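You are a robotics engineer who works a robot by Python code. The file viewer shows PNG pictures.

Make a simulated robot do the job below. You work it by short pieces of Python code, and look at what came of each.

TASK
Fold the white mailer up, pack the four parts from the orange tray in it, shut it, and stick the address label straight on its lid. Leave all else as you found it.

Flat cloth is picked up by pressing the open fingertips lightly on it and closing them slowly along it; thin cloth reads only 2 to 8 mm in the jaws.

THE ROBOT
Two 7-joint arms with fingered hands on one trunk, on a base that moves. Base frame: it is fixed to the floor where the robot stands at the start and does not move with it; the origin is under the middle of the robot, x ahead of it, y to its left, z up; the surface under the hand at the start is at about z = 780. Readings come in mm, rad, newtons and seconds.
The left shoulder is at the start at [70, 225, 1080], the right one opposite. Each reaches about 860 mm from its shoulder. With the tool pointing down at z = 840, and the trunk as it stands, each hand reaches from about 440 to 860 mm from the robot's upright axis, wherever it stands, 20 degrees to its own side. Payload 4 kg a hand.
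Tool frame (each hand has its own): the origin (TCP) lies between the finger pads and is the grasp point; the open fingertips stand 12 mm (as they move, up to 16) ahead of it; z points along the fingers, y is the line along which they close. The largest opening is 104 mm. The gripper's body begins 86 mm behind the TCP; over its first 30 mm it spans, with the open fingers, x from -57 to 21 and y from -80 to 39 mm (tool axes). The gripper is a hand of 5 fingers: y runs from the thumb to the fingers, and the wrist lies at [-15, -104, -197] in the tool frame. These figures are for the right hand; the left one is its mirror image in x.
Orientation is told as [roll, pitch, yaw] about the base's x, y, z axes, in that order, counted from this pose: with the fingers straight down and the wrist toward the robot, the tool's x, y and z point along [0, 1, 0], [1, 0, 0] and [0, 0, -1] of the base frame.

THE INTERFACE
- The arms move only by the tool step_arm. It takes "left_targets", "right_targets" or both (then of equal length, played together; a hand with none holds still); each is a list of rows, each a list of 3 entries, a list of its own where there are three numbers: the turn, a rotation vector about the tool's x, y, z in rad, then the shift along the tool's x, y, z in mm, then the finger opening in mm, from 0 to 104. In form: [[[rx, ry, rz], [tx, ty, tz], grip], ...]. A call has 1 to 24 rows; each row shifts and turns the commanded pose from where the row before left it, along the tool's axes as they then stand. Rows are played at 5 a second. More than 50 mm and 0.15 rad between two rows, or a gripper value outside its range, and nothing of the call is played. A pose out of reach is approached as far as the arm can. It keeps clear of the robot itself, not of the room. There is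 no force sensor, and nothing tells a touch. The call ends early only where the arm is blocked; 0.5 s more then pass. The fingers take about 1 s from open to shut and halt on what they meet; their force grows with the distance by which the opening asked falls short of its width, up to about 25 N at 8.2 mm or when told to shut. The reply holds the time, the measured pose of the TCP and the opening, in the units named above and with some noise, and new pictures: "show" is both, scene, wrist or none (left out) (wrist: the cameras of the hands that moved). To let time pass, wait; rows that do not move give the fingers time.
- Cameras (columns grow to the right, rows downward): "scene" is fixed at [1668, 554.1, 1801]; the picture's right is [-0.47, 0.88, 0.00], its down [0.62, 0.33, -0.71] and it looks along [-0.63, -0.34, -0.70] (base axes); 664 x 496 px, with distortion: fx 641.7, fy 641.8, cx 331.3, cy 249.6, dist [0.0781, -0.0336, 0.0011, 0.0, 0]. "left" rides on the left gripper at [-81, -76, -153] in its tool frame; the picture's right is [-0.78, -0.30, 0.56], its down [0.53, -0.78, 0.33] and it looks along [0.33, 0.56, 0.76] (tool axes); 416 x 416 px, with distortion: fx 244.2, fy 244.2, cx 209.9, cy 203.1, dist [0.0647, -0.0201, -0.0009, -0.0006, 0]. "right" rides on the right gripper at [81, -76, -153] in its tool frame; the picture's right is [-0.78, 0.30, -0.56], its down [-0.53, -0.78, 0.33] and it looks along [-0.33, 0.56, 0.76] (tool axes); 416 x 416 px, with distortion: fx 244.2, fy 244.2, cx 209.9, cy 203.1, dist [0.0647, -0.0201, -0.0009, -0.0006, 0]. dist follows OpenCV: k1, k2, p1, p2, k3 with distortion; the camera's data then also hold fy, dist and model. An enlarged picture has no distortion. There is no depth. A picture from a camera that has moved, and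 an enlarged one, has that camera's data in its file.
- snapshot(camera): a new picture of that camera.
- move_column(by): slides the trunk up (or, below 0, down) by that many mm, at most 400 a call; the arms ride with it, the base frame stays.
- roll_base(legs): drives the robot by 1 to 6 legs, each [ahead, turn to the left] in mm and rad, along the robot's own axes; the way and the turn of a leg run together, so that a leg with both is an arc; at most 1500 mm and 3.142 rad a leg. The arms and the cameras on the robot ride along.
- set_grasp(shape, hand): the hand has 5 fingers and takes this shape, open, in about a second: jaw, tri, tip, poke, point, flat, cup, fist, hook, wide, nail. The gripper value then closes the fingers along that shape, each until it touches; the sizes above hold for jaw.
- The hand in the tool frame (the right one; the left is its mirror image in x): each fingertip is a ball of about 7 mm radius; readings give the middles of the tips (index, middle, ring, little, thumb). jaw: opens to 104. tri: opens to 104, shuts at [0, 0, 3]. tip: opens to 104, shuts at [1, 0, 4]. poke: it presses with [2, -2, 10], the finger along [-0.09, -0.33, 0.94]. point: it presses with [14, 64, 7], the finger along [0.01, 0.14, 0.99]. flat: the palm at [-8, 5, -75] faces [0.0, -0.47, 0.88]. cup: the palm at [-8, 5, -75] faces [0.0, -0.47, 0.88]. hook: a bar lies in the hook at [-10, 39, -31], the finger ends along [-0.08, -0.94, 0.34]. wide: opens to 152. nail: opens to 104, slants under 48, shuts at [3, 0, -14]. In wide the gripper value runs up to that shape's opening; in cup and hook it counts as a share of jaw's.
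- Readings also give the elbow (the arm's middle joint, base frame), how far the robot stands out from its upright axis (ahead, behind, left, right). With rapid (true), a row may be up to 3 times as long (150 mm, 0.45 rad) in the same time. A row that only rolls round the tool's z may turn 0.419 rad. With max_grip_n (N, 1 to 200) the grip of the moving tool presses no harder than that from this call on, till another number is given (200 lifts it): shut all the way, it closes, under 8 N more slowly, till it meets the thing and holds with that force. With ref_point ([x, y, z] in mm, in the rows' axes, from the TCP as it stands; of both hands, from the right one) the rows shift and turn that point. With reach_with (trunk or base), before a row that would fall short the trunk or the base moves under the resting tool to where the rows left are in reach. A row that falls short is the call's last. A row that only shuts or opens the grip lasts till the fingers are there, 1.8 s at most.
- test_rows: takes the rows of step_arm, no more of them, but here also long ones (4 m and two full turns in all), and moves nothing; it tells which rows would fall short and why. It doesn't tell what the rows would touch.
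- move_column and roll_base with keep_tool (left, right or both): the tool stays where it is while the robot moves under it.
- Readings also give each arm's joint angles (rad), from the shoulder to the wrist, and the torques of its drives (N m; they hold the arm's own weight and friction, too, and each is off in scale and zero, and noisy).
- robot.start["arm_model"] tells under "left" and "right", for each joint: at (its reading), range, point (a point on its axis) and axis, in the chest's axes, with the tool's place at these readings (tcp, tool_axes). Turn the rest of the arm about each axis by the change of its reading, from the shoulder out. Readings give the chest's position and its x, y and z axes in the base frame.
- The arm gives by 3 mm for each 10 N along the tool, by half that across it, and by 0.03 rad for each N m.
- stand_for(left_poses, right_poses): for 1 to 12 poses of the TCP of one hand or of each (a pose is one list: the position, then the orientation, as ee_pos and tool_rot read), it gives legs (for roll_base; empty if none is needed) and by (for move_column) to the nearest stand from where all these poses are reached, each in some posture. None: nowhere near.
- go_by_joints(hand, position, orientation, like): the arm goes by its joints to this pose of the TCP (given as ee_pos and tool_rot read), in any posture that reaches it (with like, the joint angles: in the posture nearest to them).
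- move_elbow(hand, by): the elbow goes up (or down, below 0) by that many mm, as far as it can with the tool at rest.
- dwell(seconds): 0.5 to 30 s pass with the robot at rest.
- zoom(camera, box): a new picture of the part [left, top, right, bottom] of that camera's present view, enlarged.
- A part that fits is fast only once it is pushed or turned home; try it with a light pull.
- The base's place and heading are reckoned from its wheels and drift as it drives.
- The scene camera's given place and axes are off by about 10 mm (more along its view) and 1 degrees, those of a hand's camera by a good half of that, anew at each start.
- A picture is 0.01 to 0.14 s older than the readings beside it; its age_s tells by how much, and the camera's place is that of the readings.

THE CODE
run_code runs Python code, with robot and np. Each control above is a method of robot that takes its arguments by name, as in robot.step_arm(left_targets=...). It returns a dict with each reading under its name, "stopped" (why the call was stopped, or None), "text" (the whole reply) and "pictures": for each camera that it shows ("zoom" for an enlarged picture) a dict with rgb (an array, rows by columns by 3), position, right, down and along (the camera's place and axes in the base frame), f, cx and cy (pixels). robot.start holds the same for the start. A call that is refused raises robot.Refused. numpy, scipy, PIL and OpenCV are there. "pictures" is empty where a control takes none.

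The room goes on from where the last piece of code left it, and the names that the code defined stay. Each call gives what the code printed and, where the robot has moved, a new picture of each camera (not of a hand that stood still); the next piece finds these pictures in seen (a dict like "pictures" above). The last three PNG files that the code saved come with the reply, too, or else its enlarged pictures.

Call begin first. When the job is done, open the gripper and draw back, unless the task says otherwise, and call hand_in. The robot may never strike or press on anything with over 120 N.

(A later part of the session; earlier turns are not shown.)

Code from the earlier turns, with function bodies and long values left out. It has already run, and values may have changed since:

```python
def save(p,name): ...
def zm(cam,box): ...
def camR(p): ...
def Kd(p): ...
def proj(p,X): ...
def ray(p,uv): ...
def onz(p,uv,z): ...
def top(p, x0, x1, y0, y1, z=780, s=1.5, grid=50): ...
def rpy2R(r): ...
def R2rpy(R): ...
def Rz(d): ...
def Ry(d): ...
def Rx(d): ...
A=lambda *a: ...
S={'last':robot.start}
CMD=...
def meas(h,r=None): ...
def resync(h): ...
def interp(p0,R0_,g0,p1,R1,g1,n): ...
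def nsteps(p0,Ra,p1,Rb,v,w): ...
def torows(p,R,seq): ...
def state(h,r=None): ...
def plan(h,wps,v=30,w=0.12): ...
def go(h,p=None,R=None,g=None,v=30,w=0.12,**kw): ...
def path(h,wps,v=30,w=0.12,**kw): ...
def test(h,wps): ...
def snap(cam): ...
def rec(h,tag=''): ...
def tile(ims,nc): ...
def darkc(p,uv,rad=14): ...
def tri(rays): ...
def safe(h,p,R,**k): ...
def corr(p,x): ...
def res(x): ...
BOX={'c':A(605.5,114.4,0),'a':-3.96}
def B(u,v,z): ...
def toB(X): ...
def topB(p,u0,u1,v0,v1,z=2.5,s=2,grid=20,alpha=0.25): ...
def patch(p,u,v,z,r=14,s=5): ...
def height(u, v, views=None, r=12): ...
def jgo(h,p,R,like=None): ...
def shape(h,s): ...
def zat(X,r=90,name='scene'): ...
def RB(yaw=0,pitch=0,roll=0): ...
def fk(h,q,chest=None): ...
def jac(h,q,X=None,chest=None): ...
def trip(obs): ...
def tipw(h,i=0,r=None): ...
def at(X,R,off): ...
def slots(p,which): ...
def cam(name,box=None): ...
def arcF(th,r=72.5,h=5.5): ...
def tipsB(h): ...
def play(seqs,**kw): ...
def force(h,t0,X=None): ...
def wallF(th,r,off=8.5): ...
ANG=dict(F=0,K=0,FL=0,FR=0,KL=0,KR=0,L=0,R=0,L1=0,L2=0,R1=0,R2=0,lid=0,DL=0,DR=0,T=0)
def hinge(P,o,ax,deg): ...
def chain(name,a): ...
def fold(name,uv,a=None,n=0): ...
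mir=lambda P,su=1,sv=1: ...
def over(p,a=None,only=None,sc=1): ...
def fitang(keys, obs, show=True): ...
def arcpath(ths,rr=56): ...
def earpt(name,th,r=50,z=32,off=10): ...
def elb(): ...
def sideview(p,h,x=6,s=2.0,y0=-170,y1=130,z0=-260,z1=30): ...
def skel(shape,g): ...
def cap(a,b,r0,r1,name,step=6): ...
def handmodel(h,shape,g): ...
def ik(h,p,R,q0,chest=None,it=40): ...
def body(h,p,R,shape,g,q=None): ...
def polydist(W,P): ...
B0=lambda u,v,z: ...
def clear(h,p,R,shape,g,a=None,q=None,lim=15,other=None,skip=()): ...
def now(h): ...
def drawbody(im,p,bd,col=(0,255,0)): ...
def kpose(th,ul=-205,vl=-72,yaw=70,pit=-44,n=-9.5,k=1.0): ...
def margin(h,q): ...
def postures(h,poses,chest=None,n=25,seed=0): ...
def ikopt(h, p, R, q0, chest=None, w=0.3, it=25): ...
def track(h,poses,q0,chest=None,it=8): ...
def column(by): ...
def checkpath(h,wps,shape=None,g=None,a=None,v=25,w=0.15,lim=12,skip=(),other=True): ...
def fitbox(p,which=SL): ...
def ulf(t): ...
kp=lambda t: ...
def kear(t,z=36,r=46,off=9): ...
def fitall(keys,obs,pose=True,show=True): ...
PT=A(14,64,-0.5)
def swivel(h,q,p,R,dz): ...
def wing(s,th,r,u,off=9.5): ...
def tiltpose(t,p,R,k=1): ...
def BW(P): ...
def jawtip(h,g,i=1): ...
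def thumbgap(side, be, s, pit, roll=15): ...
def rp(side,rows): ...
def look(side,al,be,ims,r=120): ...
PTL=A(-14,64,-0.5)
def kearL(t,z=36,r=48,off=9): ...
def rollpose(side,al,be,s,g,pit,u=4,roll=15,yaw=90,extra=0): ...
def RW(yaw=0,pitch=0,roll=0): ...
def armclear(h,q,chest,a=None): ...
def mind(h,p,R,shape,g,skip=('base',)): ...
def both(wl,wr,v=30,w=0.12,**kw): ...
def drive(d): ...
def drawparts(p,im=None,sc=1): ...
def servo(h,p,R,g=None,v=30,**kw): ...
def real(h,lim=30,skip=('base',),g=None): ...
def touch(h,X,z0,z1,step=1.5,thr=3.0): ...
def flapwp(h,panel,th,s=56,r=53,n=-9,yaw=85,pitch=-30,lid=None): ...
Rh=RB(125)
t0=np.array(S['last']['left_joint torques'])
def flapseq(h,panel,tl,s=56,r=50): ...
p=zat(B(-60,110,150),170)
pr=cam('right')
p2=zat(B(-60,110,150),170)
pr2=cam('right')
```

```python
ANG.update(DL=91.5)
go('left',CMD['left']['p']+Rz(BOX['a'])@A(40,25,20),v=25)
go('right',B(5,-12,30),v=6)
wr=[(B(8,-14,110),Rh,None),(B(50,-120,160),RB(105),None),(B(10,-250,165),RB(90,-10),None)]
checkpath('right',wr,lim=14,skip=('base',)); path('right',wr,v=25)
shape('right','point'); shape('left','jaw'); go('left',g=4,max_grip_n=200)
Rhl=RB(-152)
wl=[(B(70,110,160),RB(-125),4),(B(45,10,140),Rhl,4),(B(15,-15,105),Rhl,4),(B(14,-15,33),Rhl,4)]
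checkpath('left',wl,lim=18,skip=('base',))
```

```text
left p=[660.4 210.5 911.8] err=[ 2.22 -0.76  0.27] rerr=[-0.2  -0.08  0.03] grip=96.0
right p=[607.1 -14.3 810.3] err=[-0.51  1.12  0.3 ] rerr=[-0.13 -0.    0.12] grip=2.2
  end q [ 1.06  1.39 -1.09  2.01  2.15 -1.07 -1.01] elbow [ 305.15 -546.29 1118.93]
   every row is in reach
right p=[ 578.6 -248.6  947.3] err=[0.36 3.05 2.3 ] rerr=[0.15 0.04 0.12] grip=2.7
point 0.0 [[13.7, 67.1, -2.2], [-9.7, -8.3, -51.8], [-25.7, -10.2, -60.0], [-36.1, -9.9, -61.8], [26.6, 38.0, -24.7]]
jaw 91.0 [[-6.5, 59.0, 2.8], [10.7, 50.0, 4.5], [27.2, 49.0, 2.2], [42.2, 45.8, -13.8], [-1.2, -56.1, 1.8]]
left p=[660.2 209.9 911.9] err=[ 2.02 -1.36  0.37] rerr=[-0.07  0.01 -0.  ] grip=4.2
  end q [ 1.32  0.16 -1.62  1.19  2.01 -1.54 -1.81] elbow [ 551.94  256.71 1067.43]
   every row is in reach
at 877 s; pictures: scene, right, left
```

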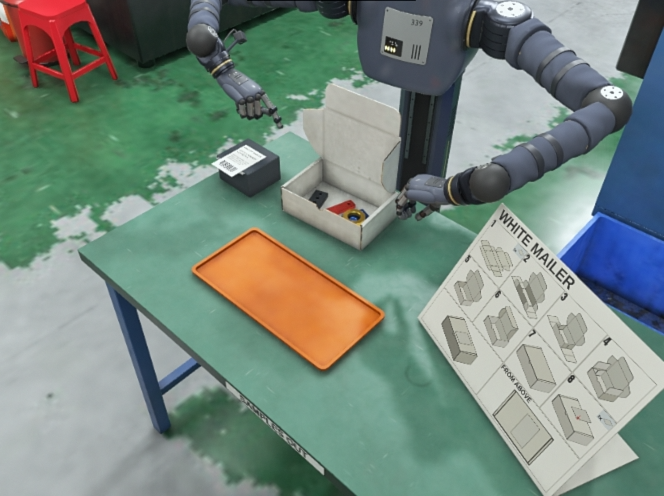

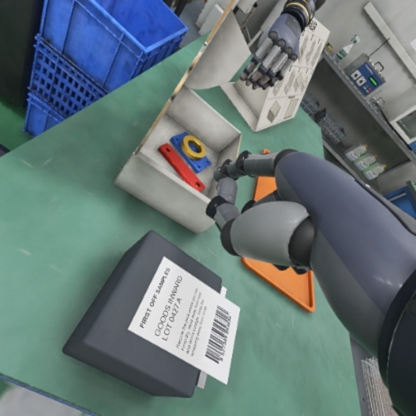

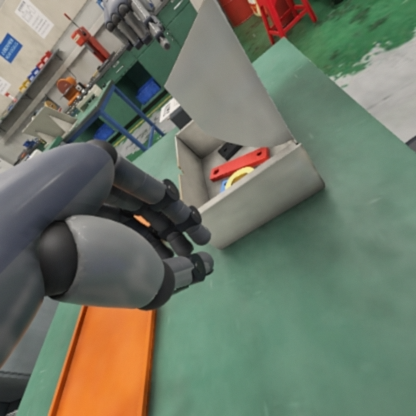

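```python
LP2=cam('right',[110,240,260,390]); LS2=cam('scene',[205,130,291,195]); save(tile([LP2,LS2],2),'b.png')
path('left',wl,v=20); real('left',35)
t0L=np.array(S['last']['left_joint torques'])
print(tipsB('left').round(1))
for z in (22,17,14):
    go('left',B(14,-15,z),v=5); f=force('left',t0L); print(z,f)
    if f[2]>14: break
p0,R0_,_,_=flapwp('right','DR',0,r=100,n=-22,yaw=85,pitch=-15)
p1,R1_,_,_=flapwp('right','DR',0,r=52,n=-22,yaw=85,pitch=-15)
wr=[(B(-30,-285,140),RB(88,-15),None),(p0,R0_,None),(p1,R1_,None)]
checkpath('right',wr,lim=14)
```

```text
left p=[618.1 -21.3 811.8] err=[ 2.02 -1.62 -1.2 ] rerr=[-0.05 -0.02 -0.2 ] grip=4.2
  clear: F:th1=28 table:th3=21 elbow [555.8, 252.8, 1078.2]
[[  6.  -15.   27.7]
 [ 13.4 -30.1  28.8]
 [ 19.7 -45.2  31.2]
 [ 26.3 -59.4  43.8]
 [ 25.8 -11.9  28.2]]
left p=[618.3 -20.7 805.4] err=[ 2.22 -1.02  3.4 ] rerr=[ 0.13 -0.2  -0.2 ] grip=5.0
22 [0.83 1.17 6.77]
left p=[617.1 -19.  803.7] err=[1.02 0.68 6.7 ] rerr=[ 0.01 -0.36 -0.08] grip=7.0
17 [ 2.15  1.09 15.78]
  8/8 [ -93. -222.  114.] DR:idx2=12
  end q [ 0.83  1.62 -1.22  2.36  2.12 -0.61 -1.07] elbow [ 237.94 -556.22 1151.91]
   every row is in reach
at 883 s; pictures: scene, left, b.png
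```

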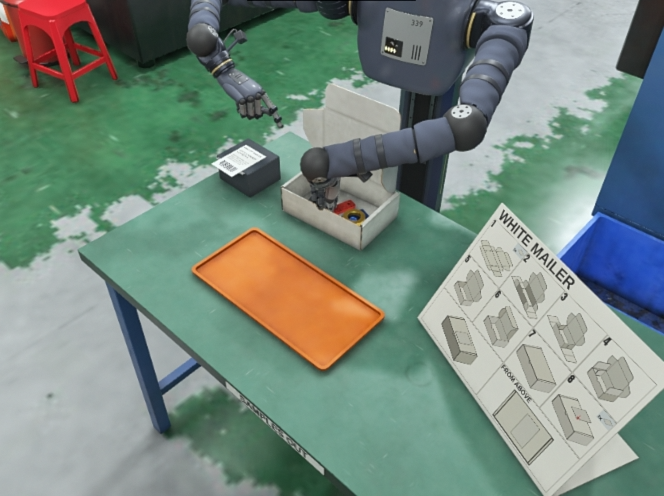

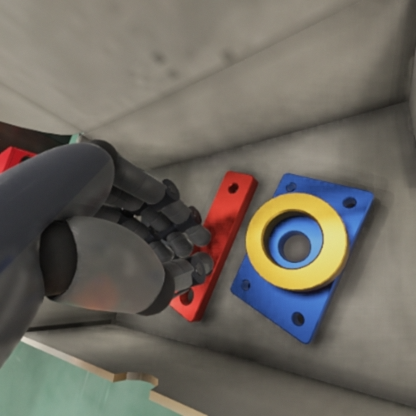

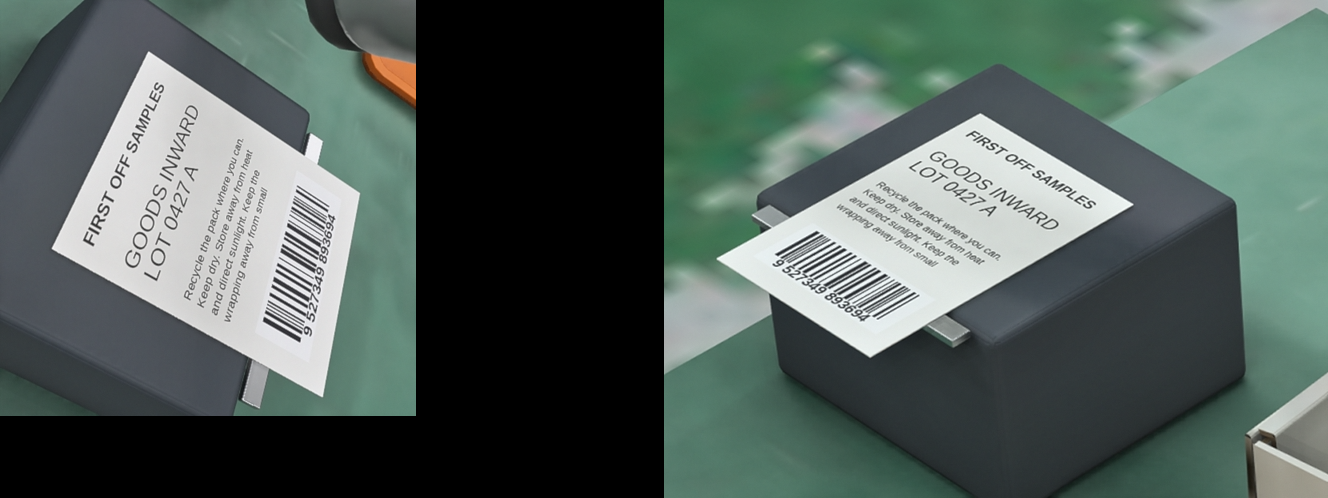

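```python
path('right',wr[:2],v=25); real('right',40)
path('right',wr[2:],v=15); real('right',40); print(toB(tipw('right',0)))
t0=np.array(S['last']['right_joint torques'])
path('right',flapseq('right','DR',[(0,1),(6,4),(14,7),(24,10),(34,11),(44,11)],r=51),v=8); print(force('right',t0,tipw('right',0)),toB(tipw('right',0)))
p=zat(B(-60,-100,150),150); save(over(p,dict(ANG,DR=44,lid=11),only=['lid','DR','K','T']),'a.png')
```

```text
right p=[ 471.5 -256.8  894.7] err=[-1.81 -0.05  1.03] rerr=[0.12 0.2  0.13] grip=0.0
  clear: DR:idx3=36 elbow [205.7, -552.3, 1177.8]
right p=[ 479.9 -208.7  893.3] err=[-0.33  0.55 -0.37] rerr=[ 0.04 -0.12 -0.02] grip=0.0
  clear: DR:idx2=12 elbow [240.0, -553.6, 1152.7]
[-102.76 -159.8   129.65]
right p=[ 544.9 -208.4  888.5] err=[ 0.14  0.44 -0.19] rerr=[ 0.04 -0.18  0.23] grip=96.0
[-3.01 -0.   -1.91] [ -42.54 -150.87  124.84]
at 890 s; pictures: scene, right, left, a.png
```

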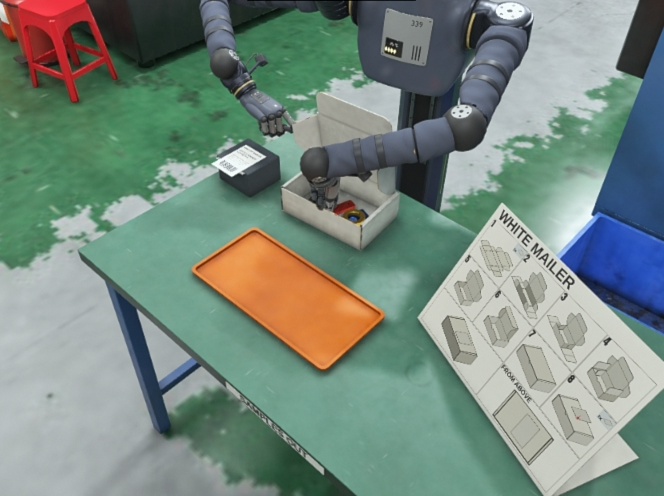

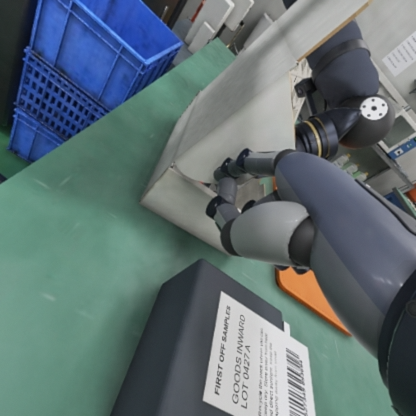

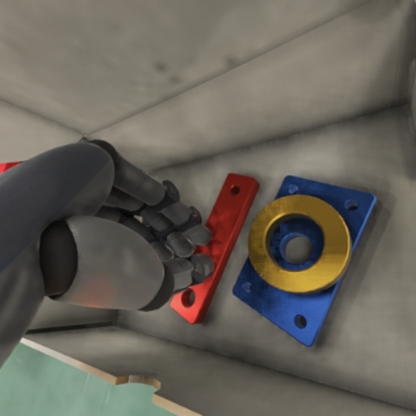

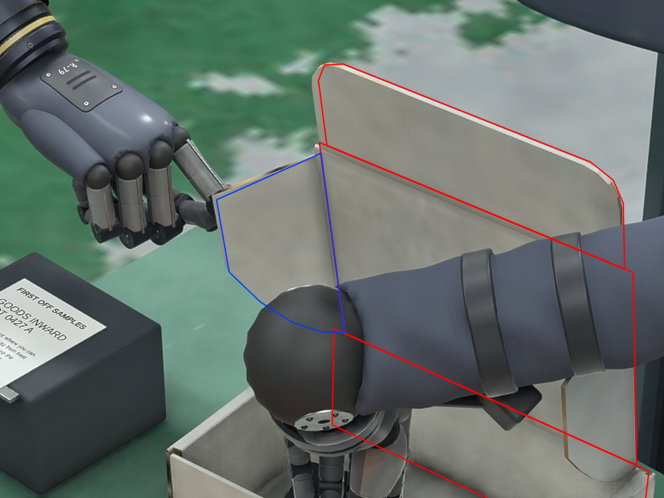

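```python
r=S['last']
for th,l in ((90,7),(110,6),(130,5)):
    a=dict(ANG,DR=th,lid=l); print(th,clear('left',*meas('left'),'jaw',5,a,r['left_joint angles'],30,None,('base','table')))
    p,R,a,X=flapwp('right','DR',th,r=50,yaw=85+th*.08,pitch=-15,lid=l); print('   ',clear('right',p,R,'point',0,a,None,20,now('left')))
path('right',flapseq('right','DR',[(55,10),(70,8),(85,6),(100,4),(112,3),(122,3),(129,3)]),v=8); print(force('right',t0,tipw('right',0)),toB(tipw('right',0)))
robot.dwell(seconds=1.0); pa=cam('right')
path('right',flapseq('right','DR',[(115,3),(100,3),(85,3),(70,3)]),v=10); robot.dwell(seconds=1.0)
ANG.update(DR=91,lid=2)
pb=cam('right'); p2=zat(B(-50,-107,150),110)
save(tile([over(pa,dict(ANG,DR=128),only=['lid','DR'],sc=2),over(pb,only=['lid','DR'],sc=2)],2),'a.png'); save(over(p2,only=['lid','DR']),'b.png')
```

```text
90 F:th1=28 T:forearm=30
    DR:idx3=1
110 F:th1=28
    DR:idx3=1
130 F:th1=28
    DR:idx3=1 OTHER idx3/ring1=34
right p=[ 571.6 -142.1  894.8] err=[1.62 0.37 1.68] rerr=[-0.01 -0.33  0.03] grip=0.3
[-0.4  -2.99 -2.69] [-32.67 -83.34 131.03]
right p=[ 557.5 -192.4  892.3] err=[ 0.51  0.17 -0.83] rerr=[ 0.02  0.05 -0.02] grip=0.1
at 897 s; pictures: scene, right, a.png, b.png
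```

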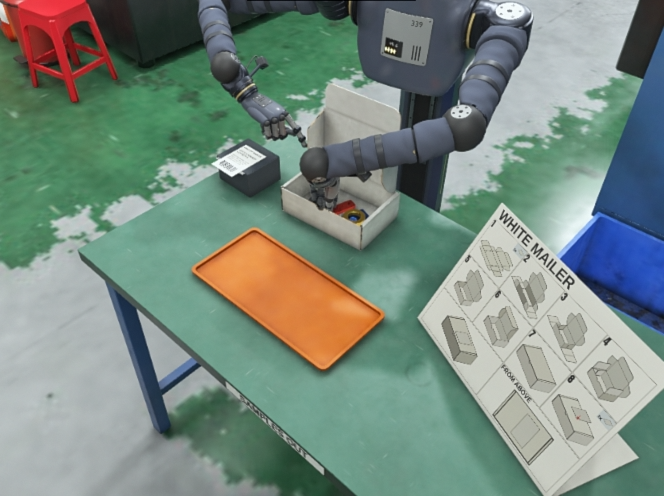

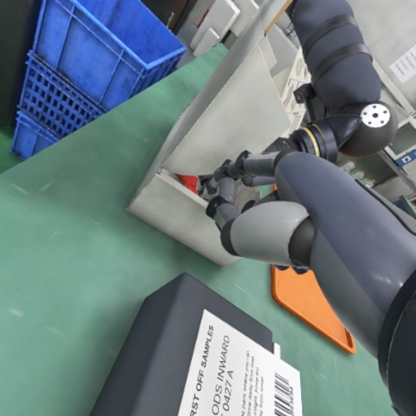

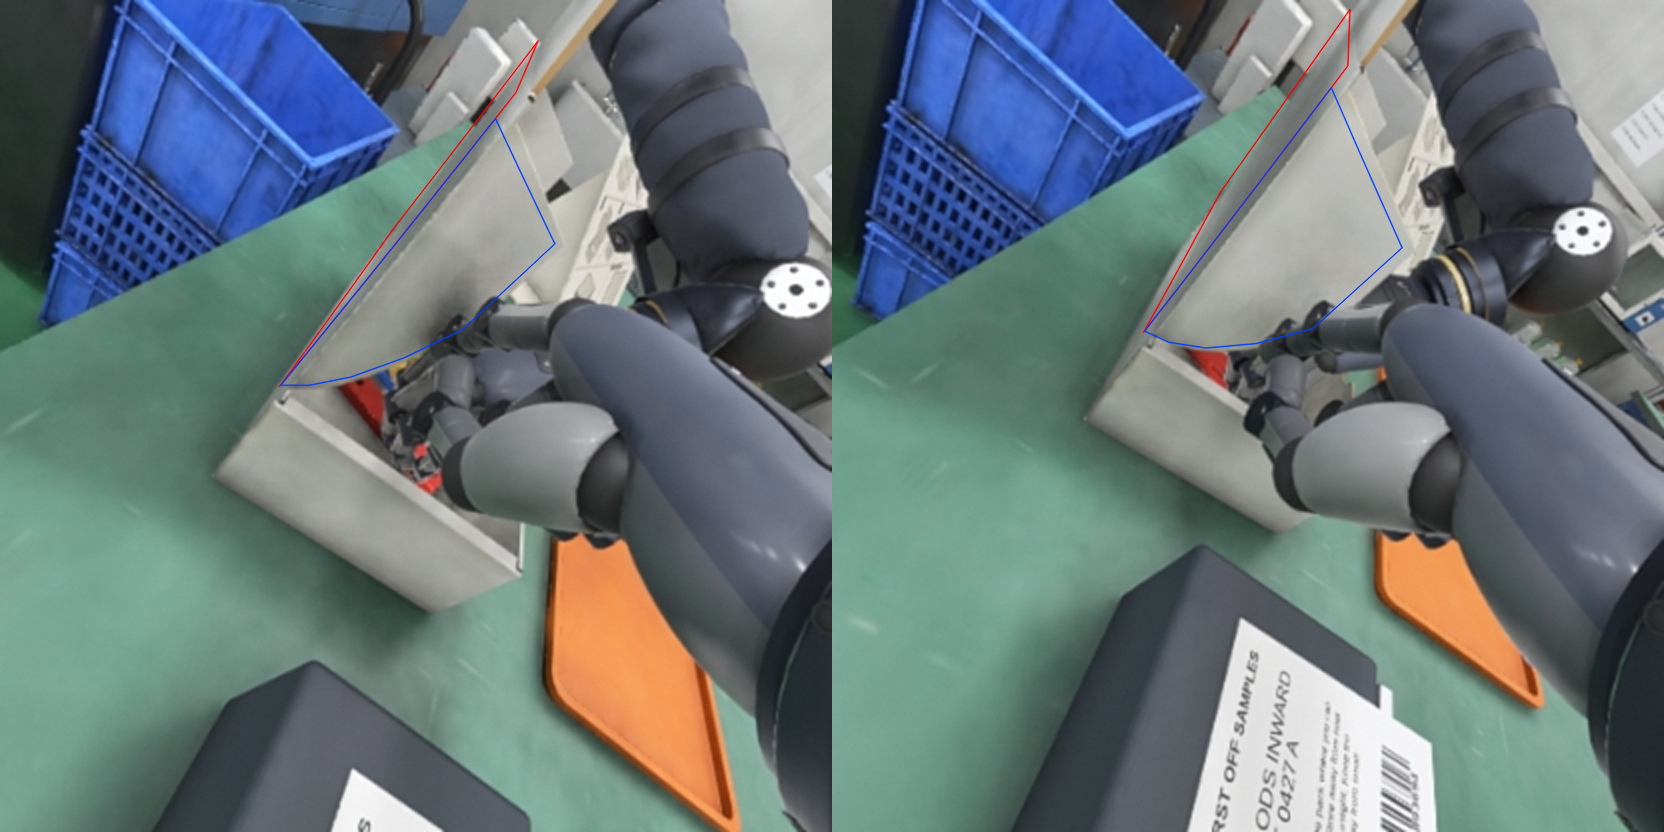

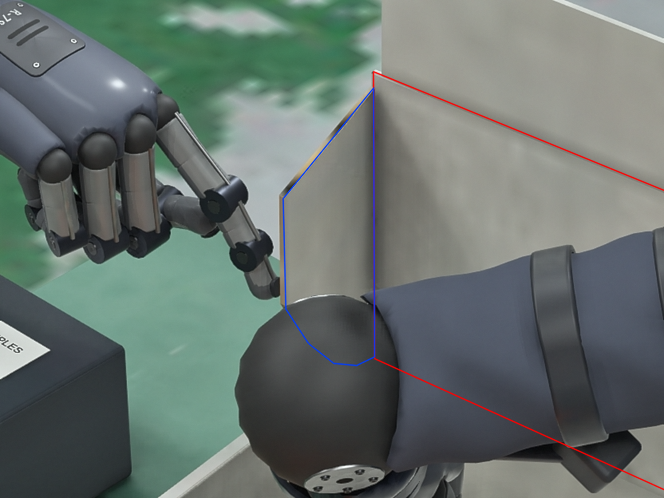

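```python
ANG.update(DR=90,lid=2)
go('left',B(14,-15,32),v=6)
wl=[(B(16,-15,105),Rhl,None),(B(50,20,145),Rhl,None),(B(75,130,160),RB(-120),None),(B(10,215,150),RB(-90,-5),None)]
checkpath('left',wl,lim=16,skip=('base',)); path('left',wl,v=25)
shape('left','point')
def anvil(th,rho=157.0):
    from scipy.optimize import brentq
    # lid lift (deg) at which the tuck's inner face touches the outer top edge of the front wall
    def f(p):
        p=np.radians(p); c=149*A(np.cos(p),np.sin(p)); al=p-np.radians(th); n=A(-np.sin(al),np.cos(al))
        return -(A(155.5,0)-c)@n-1.5
    return brentq(f,-1,40)
print([(t,round(anvil(t),1)) for t in (0,10,20,30,40,50,60,70,80,90,95)])
def tuckwp(lift,th,s=57,v=0,yaw=90,pitch=-5,roll=0,n=-9):
    a=dict(ANG,lid=180-ANG['K']-lift,T=th)
    X=BW(fold('T',[(-299-s,v)],a,n))[0]; R=RB(yaw,pitch,roll)
    return at(X,R,PT),R,a,X
for dz in (0,80):
  ch=np.array(S['last']['chest position'])+A(0,0,dz); q=np.array(S['last']['right_joint angles']); print('dz',dz)
  for lift,th,v,pitch,roll,n in ((90,0,-70,-25,-15,-25),(90,0,-30,-20,-15,-9),(60,3,-20,-15,-10,-9),(30,3,0,-10,-5,-9),(1,3,0,-5,-5,-9),(5,50,0,-5,10,-9),(11,75,0,-5,20,-9),(28,105,0,-5,30,-9),(22,103,0,-5,30,-9)):
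    p,R,a,X=tuckwp(lift,th,57 if th<60 else 50,v,95,pitch,roll,n); q,e=ikopt('right',p,R,q,ch)
    print(lift,th,toB(X).round(0),round(e,3),q.round(1),fk('right',q,ch)[2][3].round(0),clear('right',p,R,'point',0,a,None,12))
```

```text
left p=[618.9 -20.5 812.9] err=[ 2.82 -0.82  0.9 ] rerr=[ 0.   -0.18 -0.14] grip=3.9
  end q [ 1.4   1.03 -1.43  1.68  2.15 -1.25 -1.18] elbow [ 418.38  497.52 1117.18]
   every row is in reach
left p=[647.7 209.7 928.2] err=[ 2.41  1.21 -1.8 ] rerr=[-0.08 -0.28 -0.  ] grip=4.0
point 0.0 [[-14.4, 65.8, -1.7], [10.0, -6.8, -55.5], [24.6, -9.2, -58.7], [36.6, -11.4, -59.8], [-19.7, 33.7, -25.4]]
[(0, 0.6), (10, 1.0), (20, 1.5), (30, 2.0), (40, 2.7), (50, 3.6), (60, 4.9), (70, 7.0), (80, 10.9), (90, 18.5), (95, 24.1)]
dz 0
90 0 [-104.  -70.  281.] 0.326 [ 0.6  0.7 -0.1  2.1  1.8 -1.5 -0.7] [ 391. -439.  953.] 
90 0 [-88. -30. 281.] 0.001 [ 0.7  0.9 -0.4  2.5  1.6 -1.2 -0.3] [ 391. -471.  995.] T:idx3=0
60 3 [ 19. -20. 257.] 0.0 [ 1.   0.8 -0.7  2.   1.6 -1.3 -0.5] [ 441. -448. 1022.] T:idx3=-0
30 3 [ 97.   0. 183.] 0.0 [ 1.1  0.6 -0.9  1.6  1.6 -1.3 -0.7] [ 478. -408. 1025.] T:idx3=-0
1 3 [127.  -0.  85.] 0.001 [ 1.   0.6 -1.   1.4  1.6 -1.2 -0.9] [ 482. -388. 1006.] T:idx3=-0
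5 50 [116.   0.  54.] 0.001 [ 1.   0.5 -1.   1.2  1.7 -1.3 -1. ] [ 499. -358. 1005.] T:idx3=0
11 75 [97.  0. 62.] 0.0 [ 1.1  0.4 -1.1  1.1  1.9 -1.4 -0.9] [ 508. -346. 1012.] F:idx3=11 T:idx3=0
28 105 [73. -0. 98.] 0.0 [ 1.1  0.4 -1.1  1.1  2.  -1.5 -0.8] [ 514. -346. 1025.] T:idx3=0
22 103 [76. -0. 83.] 0.0 [ 1.1  0.4 -1.1  1.   2.  -1.5 -0.9] [ 515. -341. 1021.] F:idx3=-1 T:idx3=0
dz 80
90 0 [-104.  -70.  281.] 0.306 [ 0.3  0.9 -0.3  2.1  1.9 -1.1 -1. ] [ 314. -483. 1038.] 
90 0 [-88. -30. 281.] 0.0 [ 0.5  1.  -0.5  2.5  1.4 -1.  -0.4] [ 337. -492. 1064.] T:idx3=0
60 3 [ 19. -20. 257.] 0.0 [ 0.8  0.8 -0.7  2.   1.5 -1.1 -0.7] [ 410. -453. 1068.] T:idx3=-0
30 3 [ 97.   0. 183.] 0.0 [ 0.9  0.6 -0.9  1.6  1.6 -1.2 -0.9] [ 459. -402. 1065.] T:idx3=-0
1 3 [127.  -0.  85.] 0.001 [ 0.9  0.5 -1.   1.3  1.5 -1.1 -1.1] [ 467. -371. 1047.] T:idx3=-0
5 50 [116.   0.  54.] 0.0 [ 0.9  0.4 -1.   1.   1.7 -1.3 -1.1] [ 490. -331. 1050.] T:idx3=0
11 75 [97.  0. 62.] 0.0 [ 1.   0.3 -1.   0.9  1.8 -1.4 -1.1] [ 500. -317. 1058.] F:idx3=11 T:idx3=0
28 105 [73. -0. 98.] 0.0 [ 1.   0.3 -1.1  0.9  1.9 -1.5 -1. ] [ 506. -320. 1070.] T:idx3=0
22 103 [76. -0. 83.] 0.0 [ 1.   0.3 -1.1  0.8  1.9 -1.5 -1. ] [ 508. -311. 1068.] F:idx3=-1 T:idx3=0
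at 903 s; pictures: scene, left
```

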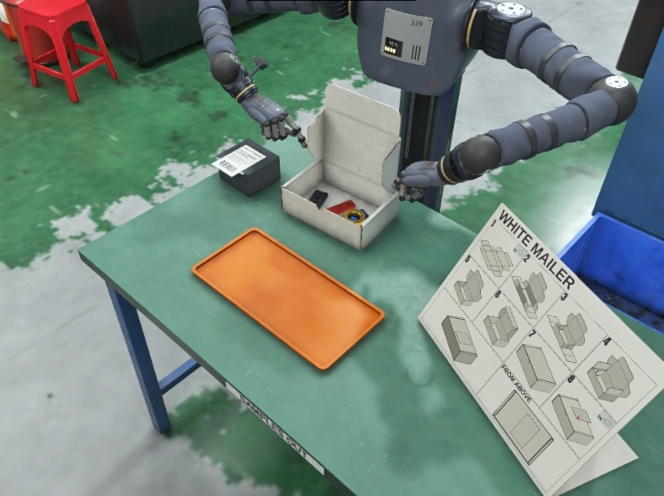

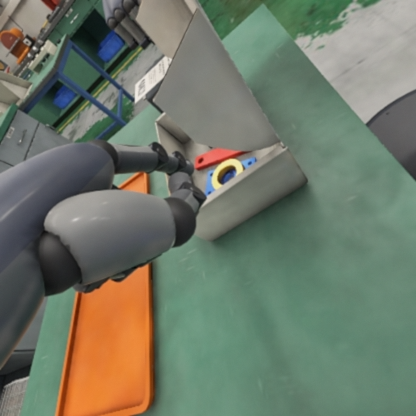

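```python
q=np.array(S['last']['right_joint angles'])
for lift,th,v,pitch,roll,n in ((88,0,-130,-30,15,-25),(88,0,-75,-30,15,-25),(88,0,-75,-30,15,-9),(70,3,-70,-25,5,-9),(55,3,-55,-20,-5,-9),(30,3,-25,-12,-8,-9),(1,3,0,-5,-8,-9),(5,50,0,-5,10,-9)):
    p,R,a,X=tuckwp(lift,th,53,v,95,pitch,roll,n); q,e=ikopt('right',p,R,q)
    print(lift,th,toB(X).round(0),round(e,3),q.round(1),fk('right',q)[2][3].round(0),clear('right',p,R,'point',0,a,None,12))
ps=zat(B(0,0,60),130); pl=cam('left',[150,100,330,280])
save(tile([over(ps,only=['base','F','L','R','L2','R2','DL','DR','lid']),over(pl,only=['base','L','L2','DL'])],2),'a.png')
```

```text
88 0 [ -97. -130.  278.] 0.0 [ 0.9  1.4 -0.9  2.1  2.6 -1.1 -1. ] [ 307. -544. 1105.] 
88 0 [-97. -75. 278.] 0.001 [ 0.8  1.1 -0.7  2.2  2.3 -1.1 -0.8] [ 351. -519. 1056.] T:idx2=9
88 0 [-81. -75. 277.] 0.001 [ 0.7  1.  -0.6  2.1  2.3 -1.2 -0.7] [ 362. -504. 1028.] T:idx2=-6
70 3 [-16. -70. 267.] 0.0 [ 0.8  0.9 -0.6  2.   2.1 -1.2 -0.7] [ 392. -487. 1025.] T:idx3=0
55 3 [ 32. -55. 244.] 0.0 [ 0.9  0.9 -0.7  1.9  1.9 -1.2 -0.7] [ 412. -474. 1026.] T:idx3=-0
30 3 [ 93. -25. 182.] 0.001 [ 1.   0.7 -0.9  1.7  1.7 -1.2 -0.8] [ 455. -435. 1024.] T:idx3=-0
1 3 [123.  -0.  85.] 0.0 [ 1.   0.6 -1.   1.5  1.5 -1.1 -0.9] [ 476. -397. 1005.] T:idx3=-0
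5 50 [113.  -0.  57.] 0.0 [ 1.   0.5 -1.1  1.2  1.7 -1.3 -1. ] [ 499. -361. 1007.] T:idx3=0
at 903 s; pictures: a.png
```

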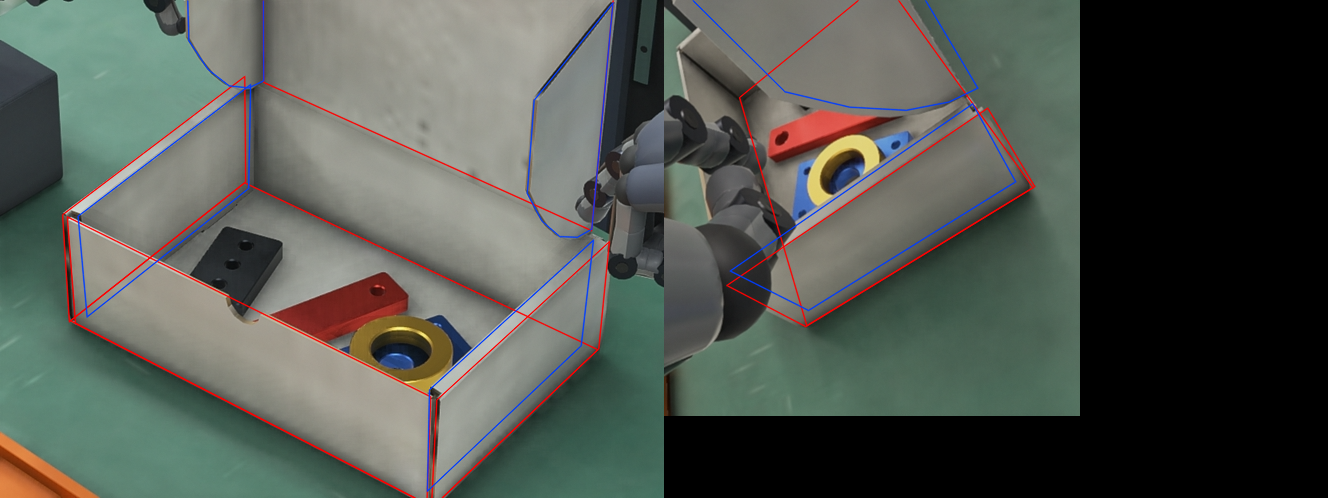

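```python
RA=RB(-90,-6)
def tipto(h,X,R,v=10,**kw): return go(h,at(X,R,PTL if h=='left' else PT),R,v=v,**kw)
def tipB(h): 
    p,R=meas(h); return toB(p+R@np.array(PTL if h=='left' else PT))
checkpath('left',[(at(B(0,135,110),RA,PTL),RA,None),(at(B(-8,118,92),RA,PTL),RA,None)],lim=10)
tipto('left',B(0,135,110),RA,v=20); tipto('left',B(-8,118,92),RA); print(tipB('left'),toB(tipw('left',0)))
XA=A(-8,117.5,0)-(tipB('left')-A(-8,118,92))*A(1,1,0)
t0L=np.array(S['last']['left_joint torques'])
for z in (85,82,79,76,73):
    tipto('left',B(XA[0],XA[1],z),RA,v=4); f=force('left',t0L,tipw('left',0)); print(z,tipB('left'),toB(tipw('left',0)),f)
    if f[2]>12: break
ps=zat(B(-8,118,85),60); pl=zat(B(-8,118,85),60,'left'); save(tile([ps,pl],2),'a.png')
```

```text
5/5 [  6. 182.  85.] L:idx3=8 L2:idx3=10
  end q [ 1.34  0.98 -1.56  1.7   2.13 -1.06 -1.23] elbow [ 429.41  487.16 1103.33]
   every row is in reach
left p=[647.8 190.7 881.6] err=[ 0.92 -0.98 -1.21] rerr=[ 0.33 -0.39  0.06] grip=95.8
left p=[636.3 175.2 864.7] err=[-0.21 -0.81 -0.11] rerr=[ 0.04 -0.01  0.09] grip=95.8
[ -8.   117.14  91.84] [ -8.   118.59  91.29]
left p=[637.9 176.6 855.9] err=[ 1.34  0.23 -1.91] rerr=[0.06 0.11 0.07] grip=95.8
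85 [ -6.62 118.76  83.07] [ -6.62 120.21  82.52] [-0.32 -0.07  0.03]
left p=[637.6 176.2 856.2] err=[ 1.04 -0.17  1.39] rerr=[-0.07  0.01  0.09] grip=0.0
82 [ -6.86 118.33  83.47] [ -7.06 119.65  82.62] [-0.43  0.35  1.4 ]
left p=[637.5 175.7 854. ] err=[ 0.94 -0.67  2.19] rerr=[-0.4   0.12  0.08] grip=0.0
79 [ -6.88 117.87  81.66] [ -6.68 117.59  82.8 ] [-0.25  0.57  2.88]
left p=[637.8 175.6 852.2] err=[ 1.24 -0.77  3.39] rerr=[-0.85  0.24  0.02] grip=0.0
76 [ -6.63 117.89  80.39] [ -6.43 117.62  81.53] [0.71 1.79 7.2 ]
left p=[638.2 175.7 851.3] err=[ 1.64 -0.67  5.49] rerr=[-1.57  0.46  0.12] grip=0.0
73 [ -6.12 118.13  80.34] [ -6.32 118.05  80.45] [ 0.96  3.32 11.62]
at 909 s; pictures: scene, left, a.png
```

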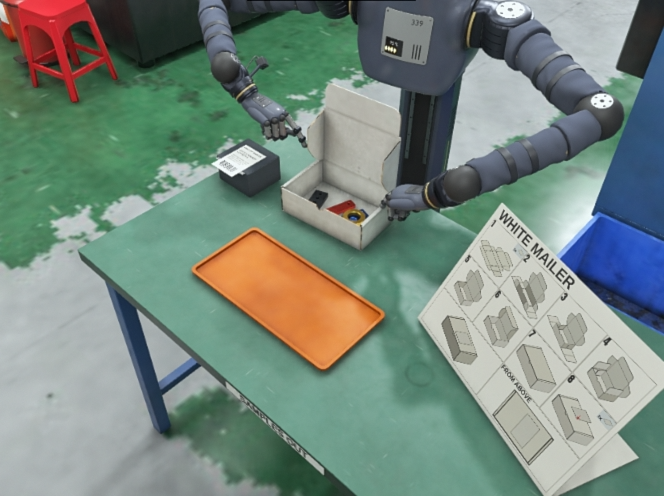

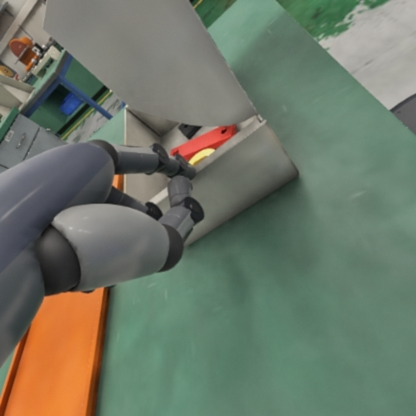

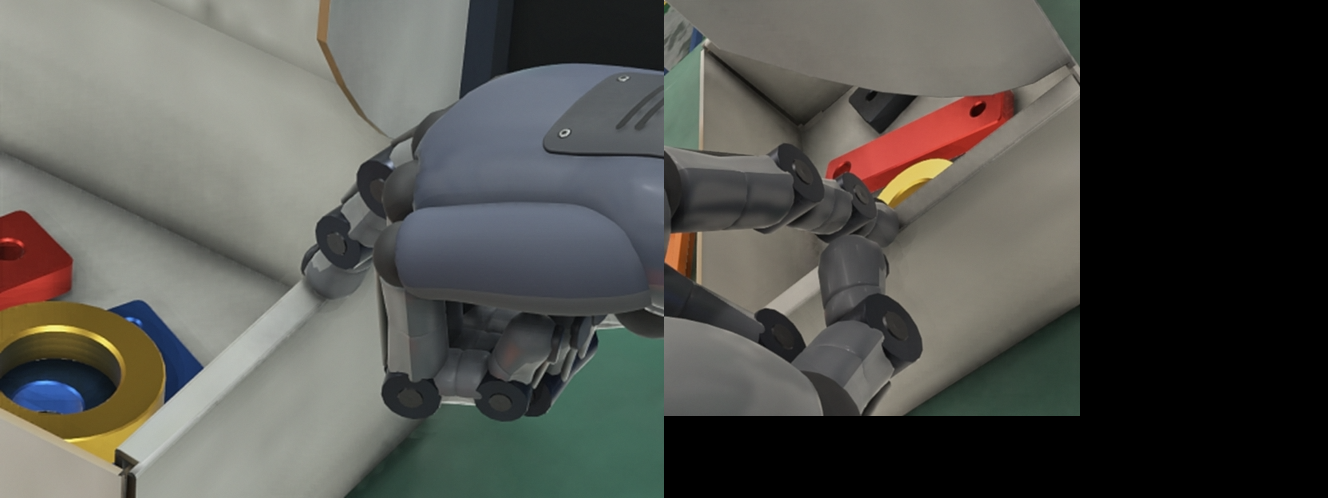

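```python
Rs=RB(95,-30,10)
wr=[(at(B(-45,-190,170),RB(92,-20),PT),RB(92,-20),None),(at(B(-95,-165,270),Rs,PT),Rs,None),tuckwp(88,0,53,-125,95,-30,10,-27)[:2]+(None,),tuckwp(88,0,53,-78,95,-30,10,-27)[:2]+(None,)]
checkpath('right',wr,lim=14)
```

```text
11/12 [ -81. -154.  243.] T:idx3=11
  12/12 [ -81. -131.  243.] T:idx2=6
  end q [ 1.    1.27 -0.97  2.21  2.42 -0.93 -0.89] elbow [ 333.98 -534.63 1097.46]
   every row is in reach
at 909 s; pictures: scene
```

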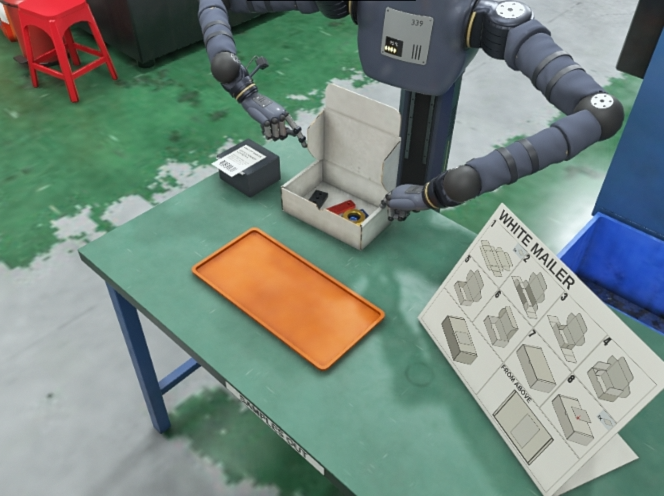

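```python
wr=wr[:2]+[tuckwp(90,0,53,-125,95,-30,10,-25)[:2]+(None,),tuckwp(90,0,53,-78,95,-30,10,-25)[:2]+(None,)]
path('right',wr,v=20); real('right',25); print(tipB('right'))
t0=np.array(S['last']['right_joint torques'])
def lidpar(lift):
    ks=[1,30,55,70,90]
    return dict(v=np.interp(lift,ks,[0,-25,-55,-70,-78]),pitch=np.interp(lift,ks,[-5,-12,-20,-25,-30]),roll=np.interp(lift,ks,[-8,-8,-5,3,10]),yaw=95)
def lidseq(ls,th=3,s=54): return [tuckwp(l,th,s,**lidpar(l))[:2]+(None,) for l in ls]
path('right',lidseq([90,82,74,66]),v=10); print(force('right',t0,tipw('right',0)),tipB('right'))
ANG.update(lid=180-88-66,T=3)
ps=zat(B(0,0,130),170); pl=cam('left'); pr=cam('right')
save(over(ps,only=['base','DL','DR','lid','T']),'a.png')
```

```text
right p=[ 500.5 -118.6 1022.1] err=[-0.25  1.06 -0.32] rerr=[-0.28 -0.26  0.11] grip=0.1
  clear: T:idx2=11 elbow [331.1, -538.6, 1108.6]
[-104.74  -76.88  276.32]
right p=[ 603.9 -126.9 1017.9] err=[ 0.35 -0.01  0.97] rerr=[-0.12 -0.1   0.22] grip=0.1
[-2.18 -0.68 -0.67] [ -1.89 -65.99 264.09]
at 915 s; pictures: scene, right, left, a.png
```

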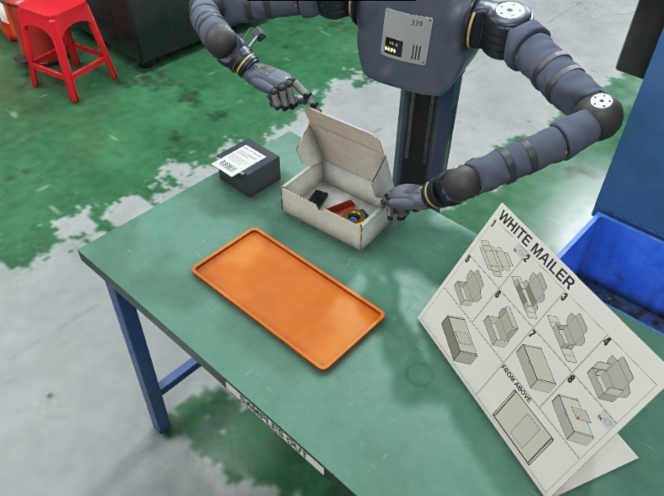

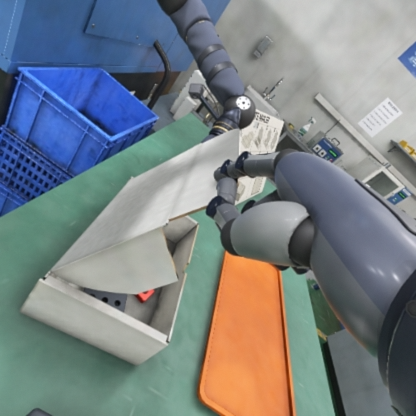

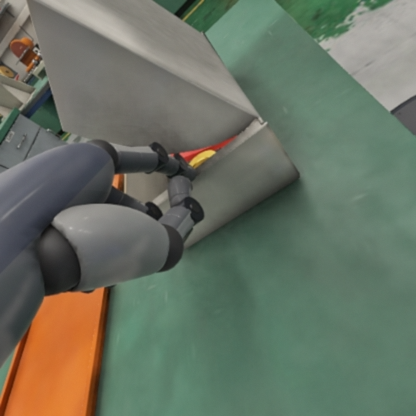

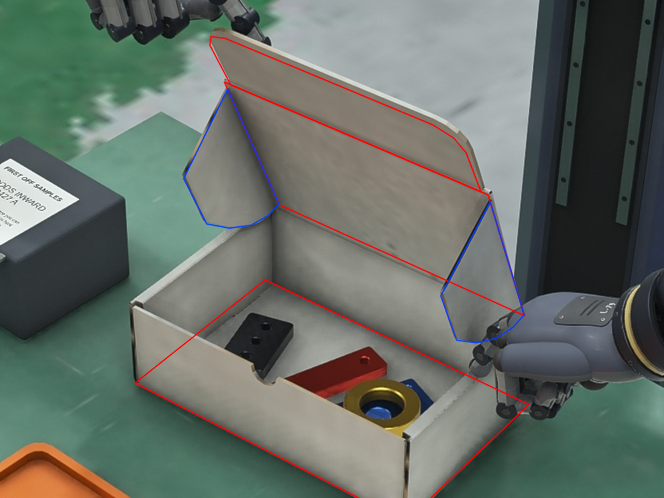

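```python
path('right',lidseq([58,50,42],th=1),v=10); print(force('right',t0,tipw('right',0)),tipB('right'))
ANG.update(lid=180-88-42,T=1)
ps=zat(B(0,0,100),160); save(over(ps,only=['base','DL','DR','lid','T']),'a.png')
pl=cam('left',[140,70,300,230]); pr=zat(B(-30,-110,80),80,'right'); save(tile([pl,pr],2),'b.png')
```

```text
right p=[ 675.4 -112.4  981.8] err=[0.48 1.57 1.33] rerr=[ 0.08 -0.14  0.23] grip=0.1
[-1.6   0.17 -0.62] [ 66.49 -37.88 218.27]
at 918 s; pictures: scene, right, left, a.png, b.png
```

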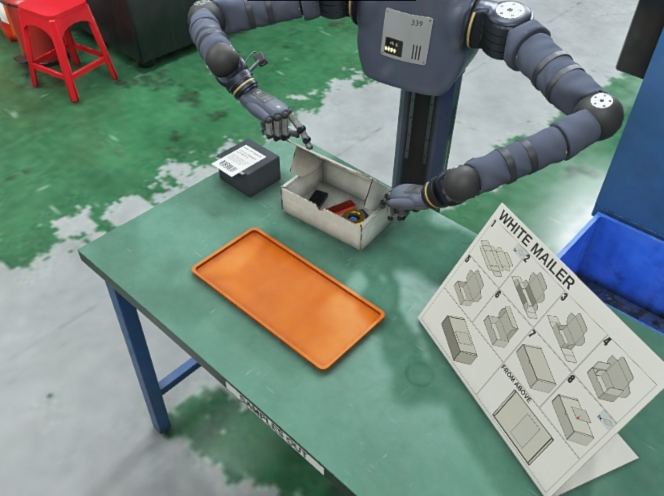

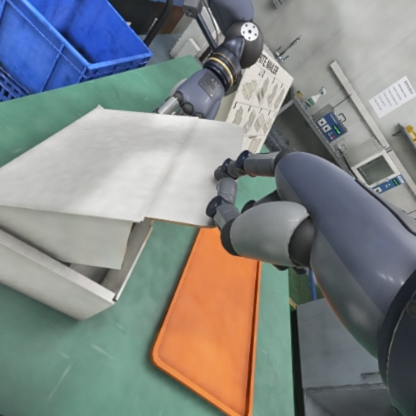

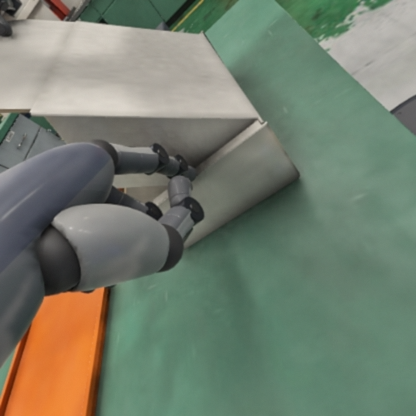

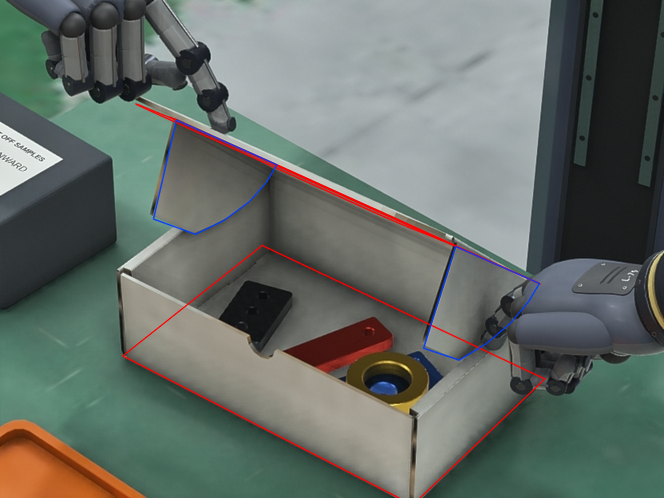

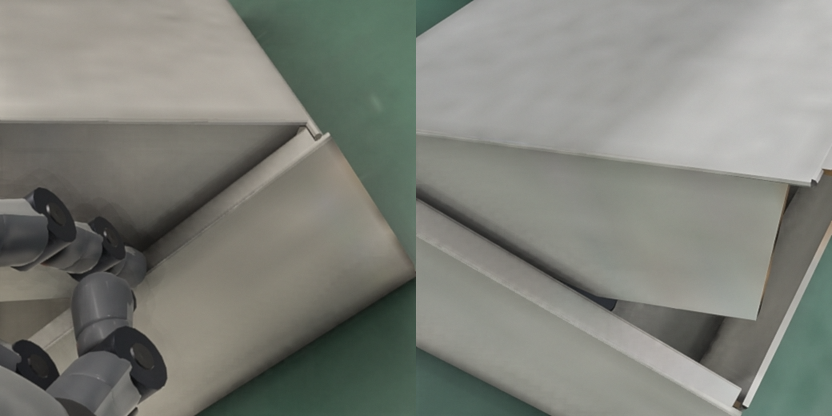

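```python
path('right',lidseq([34,26,18,11],th=1,s=56),v=10); print(force('right',t0,tipw('right',0)),tipB('right'))
path('right',lidseq([6,2],th=2,s=57),v=6); print(force('right',t0,tipw('right',0)),tipB('right'), tipB('left'))
ANG.update(lid=180-88-2,T=2)
ps=zat(B(30,0,70),150); save(over(ps,only=['base','lid','T']),'a.png')
```

```text
right p=[734.8 -91.5 895.8] err=[1.87 1.61 0.64] rerr=[ 0.21 -0.03  0.32] grip=0.1
[-1.31  0.28 -2.28] [122.06  -6.89 122.84]
right p=[739.7 -85.4 866.9] err=[-0.33  1.12  2.14] rerr=[ 0.2  -0.03  0.21] grip=0.1
[-0.39  1.01 -3.04] [126.13   0.11  91.52] [ -7.52 116.63  82.02]
at 922 s; pictures: scene, right, a.png
```

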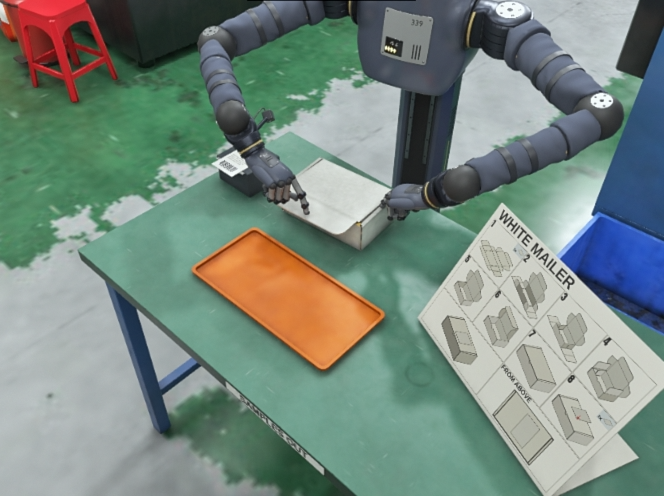

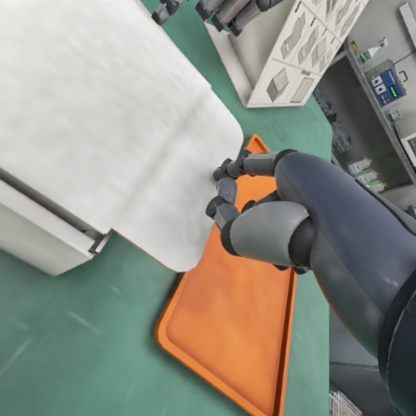

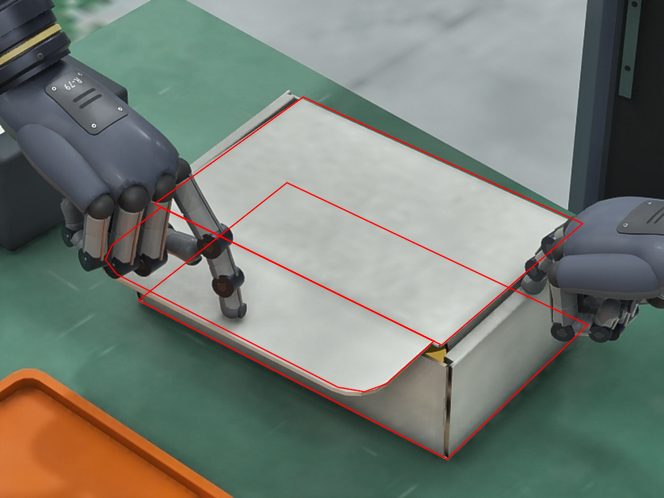

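```python
print('left',force('left',t0L,tipw('left',0)),state('left'),S['last']['chest position'])
t0=np.array(S['last']['right_joint torques'])
def tseq(items): return [tuckwp(l,th,s,0,95,-5,ro)[:2]+(None,) for l,th,s,ro in items]
path('right',tseq([(1.2,8,57,-6),(1.8,16,57,-3),(2.5,25,56.5,0)]),v=5); print(force('right',t0,tipw('right',0)),tipB('right'),state('right'))
path('right',tseq([(3.2,34,56,3),(4,42,55.5,6),(5,50,55,10)]),v=5); print(force('right',t0,tipw('right',0)),tipB('right'))
ANG.update(lid=180-88-5,T=50)
ps=zat(B(50,0,60),130); save(over(ps,only=['base','lid','T']),'a.png'); pr=cam('right'); save(over(pr,only=['base','lid','T','F'],sc=2),'b.png')
```

```text
left [-0.2   1.51 12.56] left p=[636.6 174.4 852.9] err=[ 0.04 -1.97  7.09] rerr=[-1.62  0.52  0.11] grip=0.0 [162.4, 0.6, 1149.6]
right p=[740.9 -85.3 845.2] err=[2.06 0.02 3.13] rerr=[ 0.6  -0.21 -0.15] grip=95.8
[ 1.65 -1.05  3.72] [127.63   0.3   71.92] right p=[740.9 -85.3 845.2] err=[2.06 0.02 3.13] rerr=[ 0.6  -0.21 -0.15] grip=95.8
right p=[732.3 -83.6 828.8] err=[ 4.45 -0.07  1.88] rerr=[ 0.62  0.04 -1.1 ] grip=95.8
[ 6.53 -1.44  2.94] [120.25   0.84  57.99]
at 926 s; pictures: scene, right, a.png, b.png
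```

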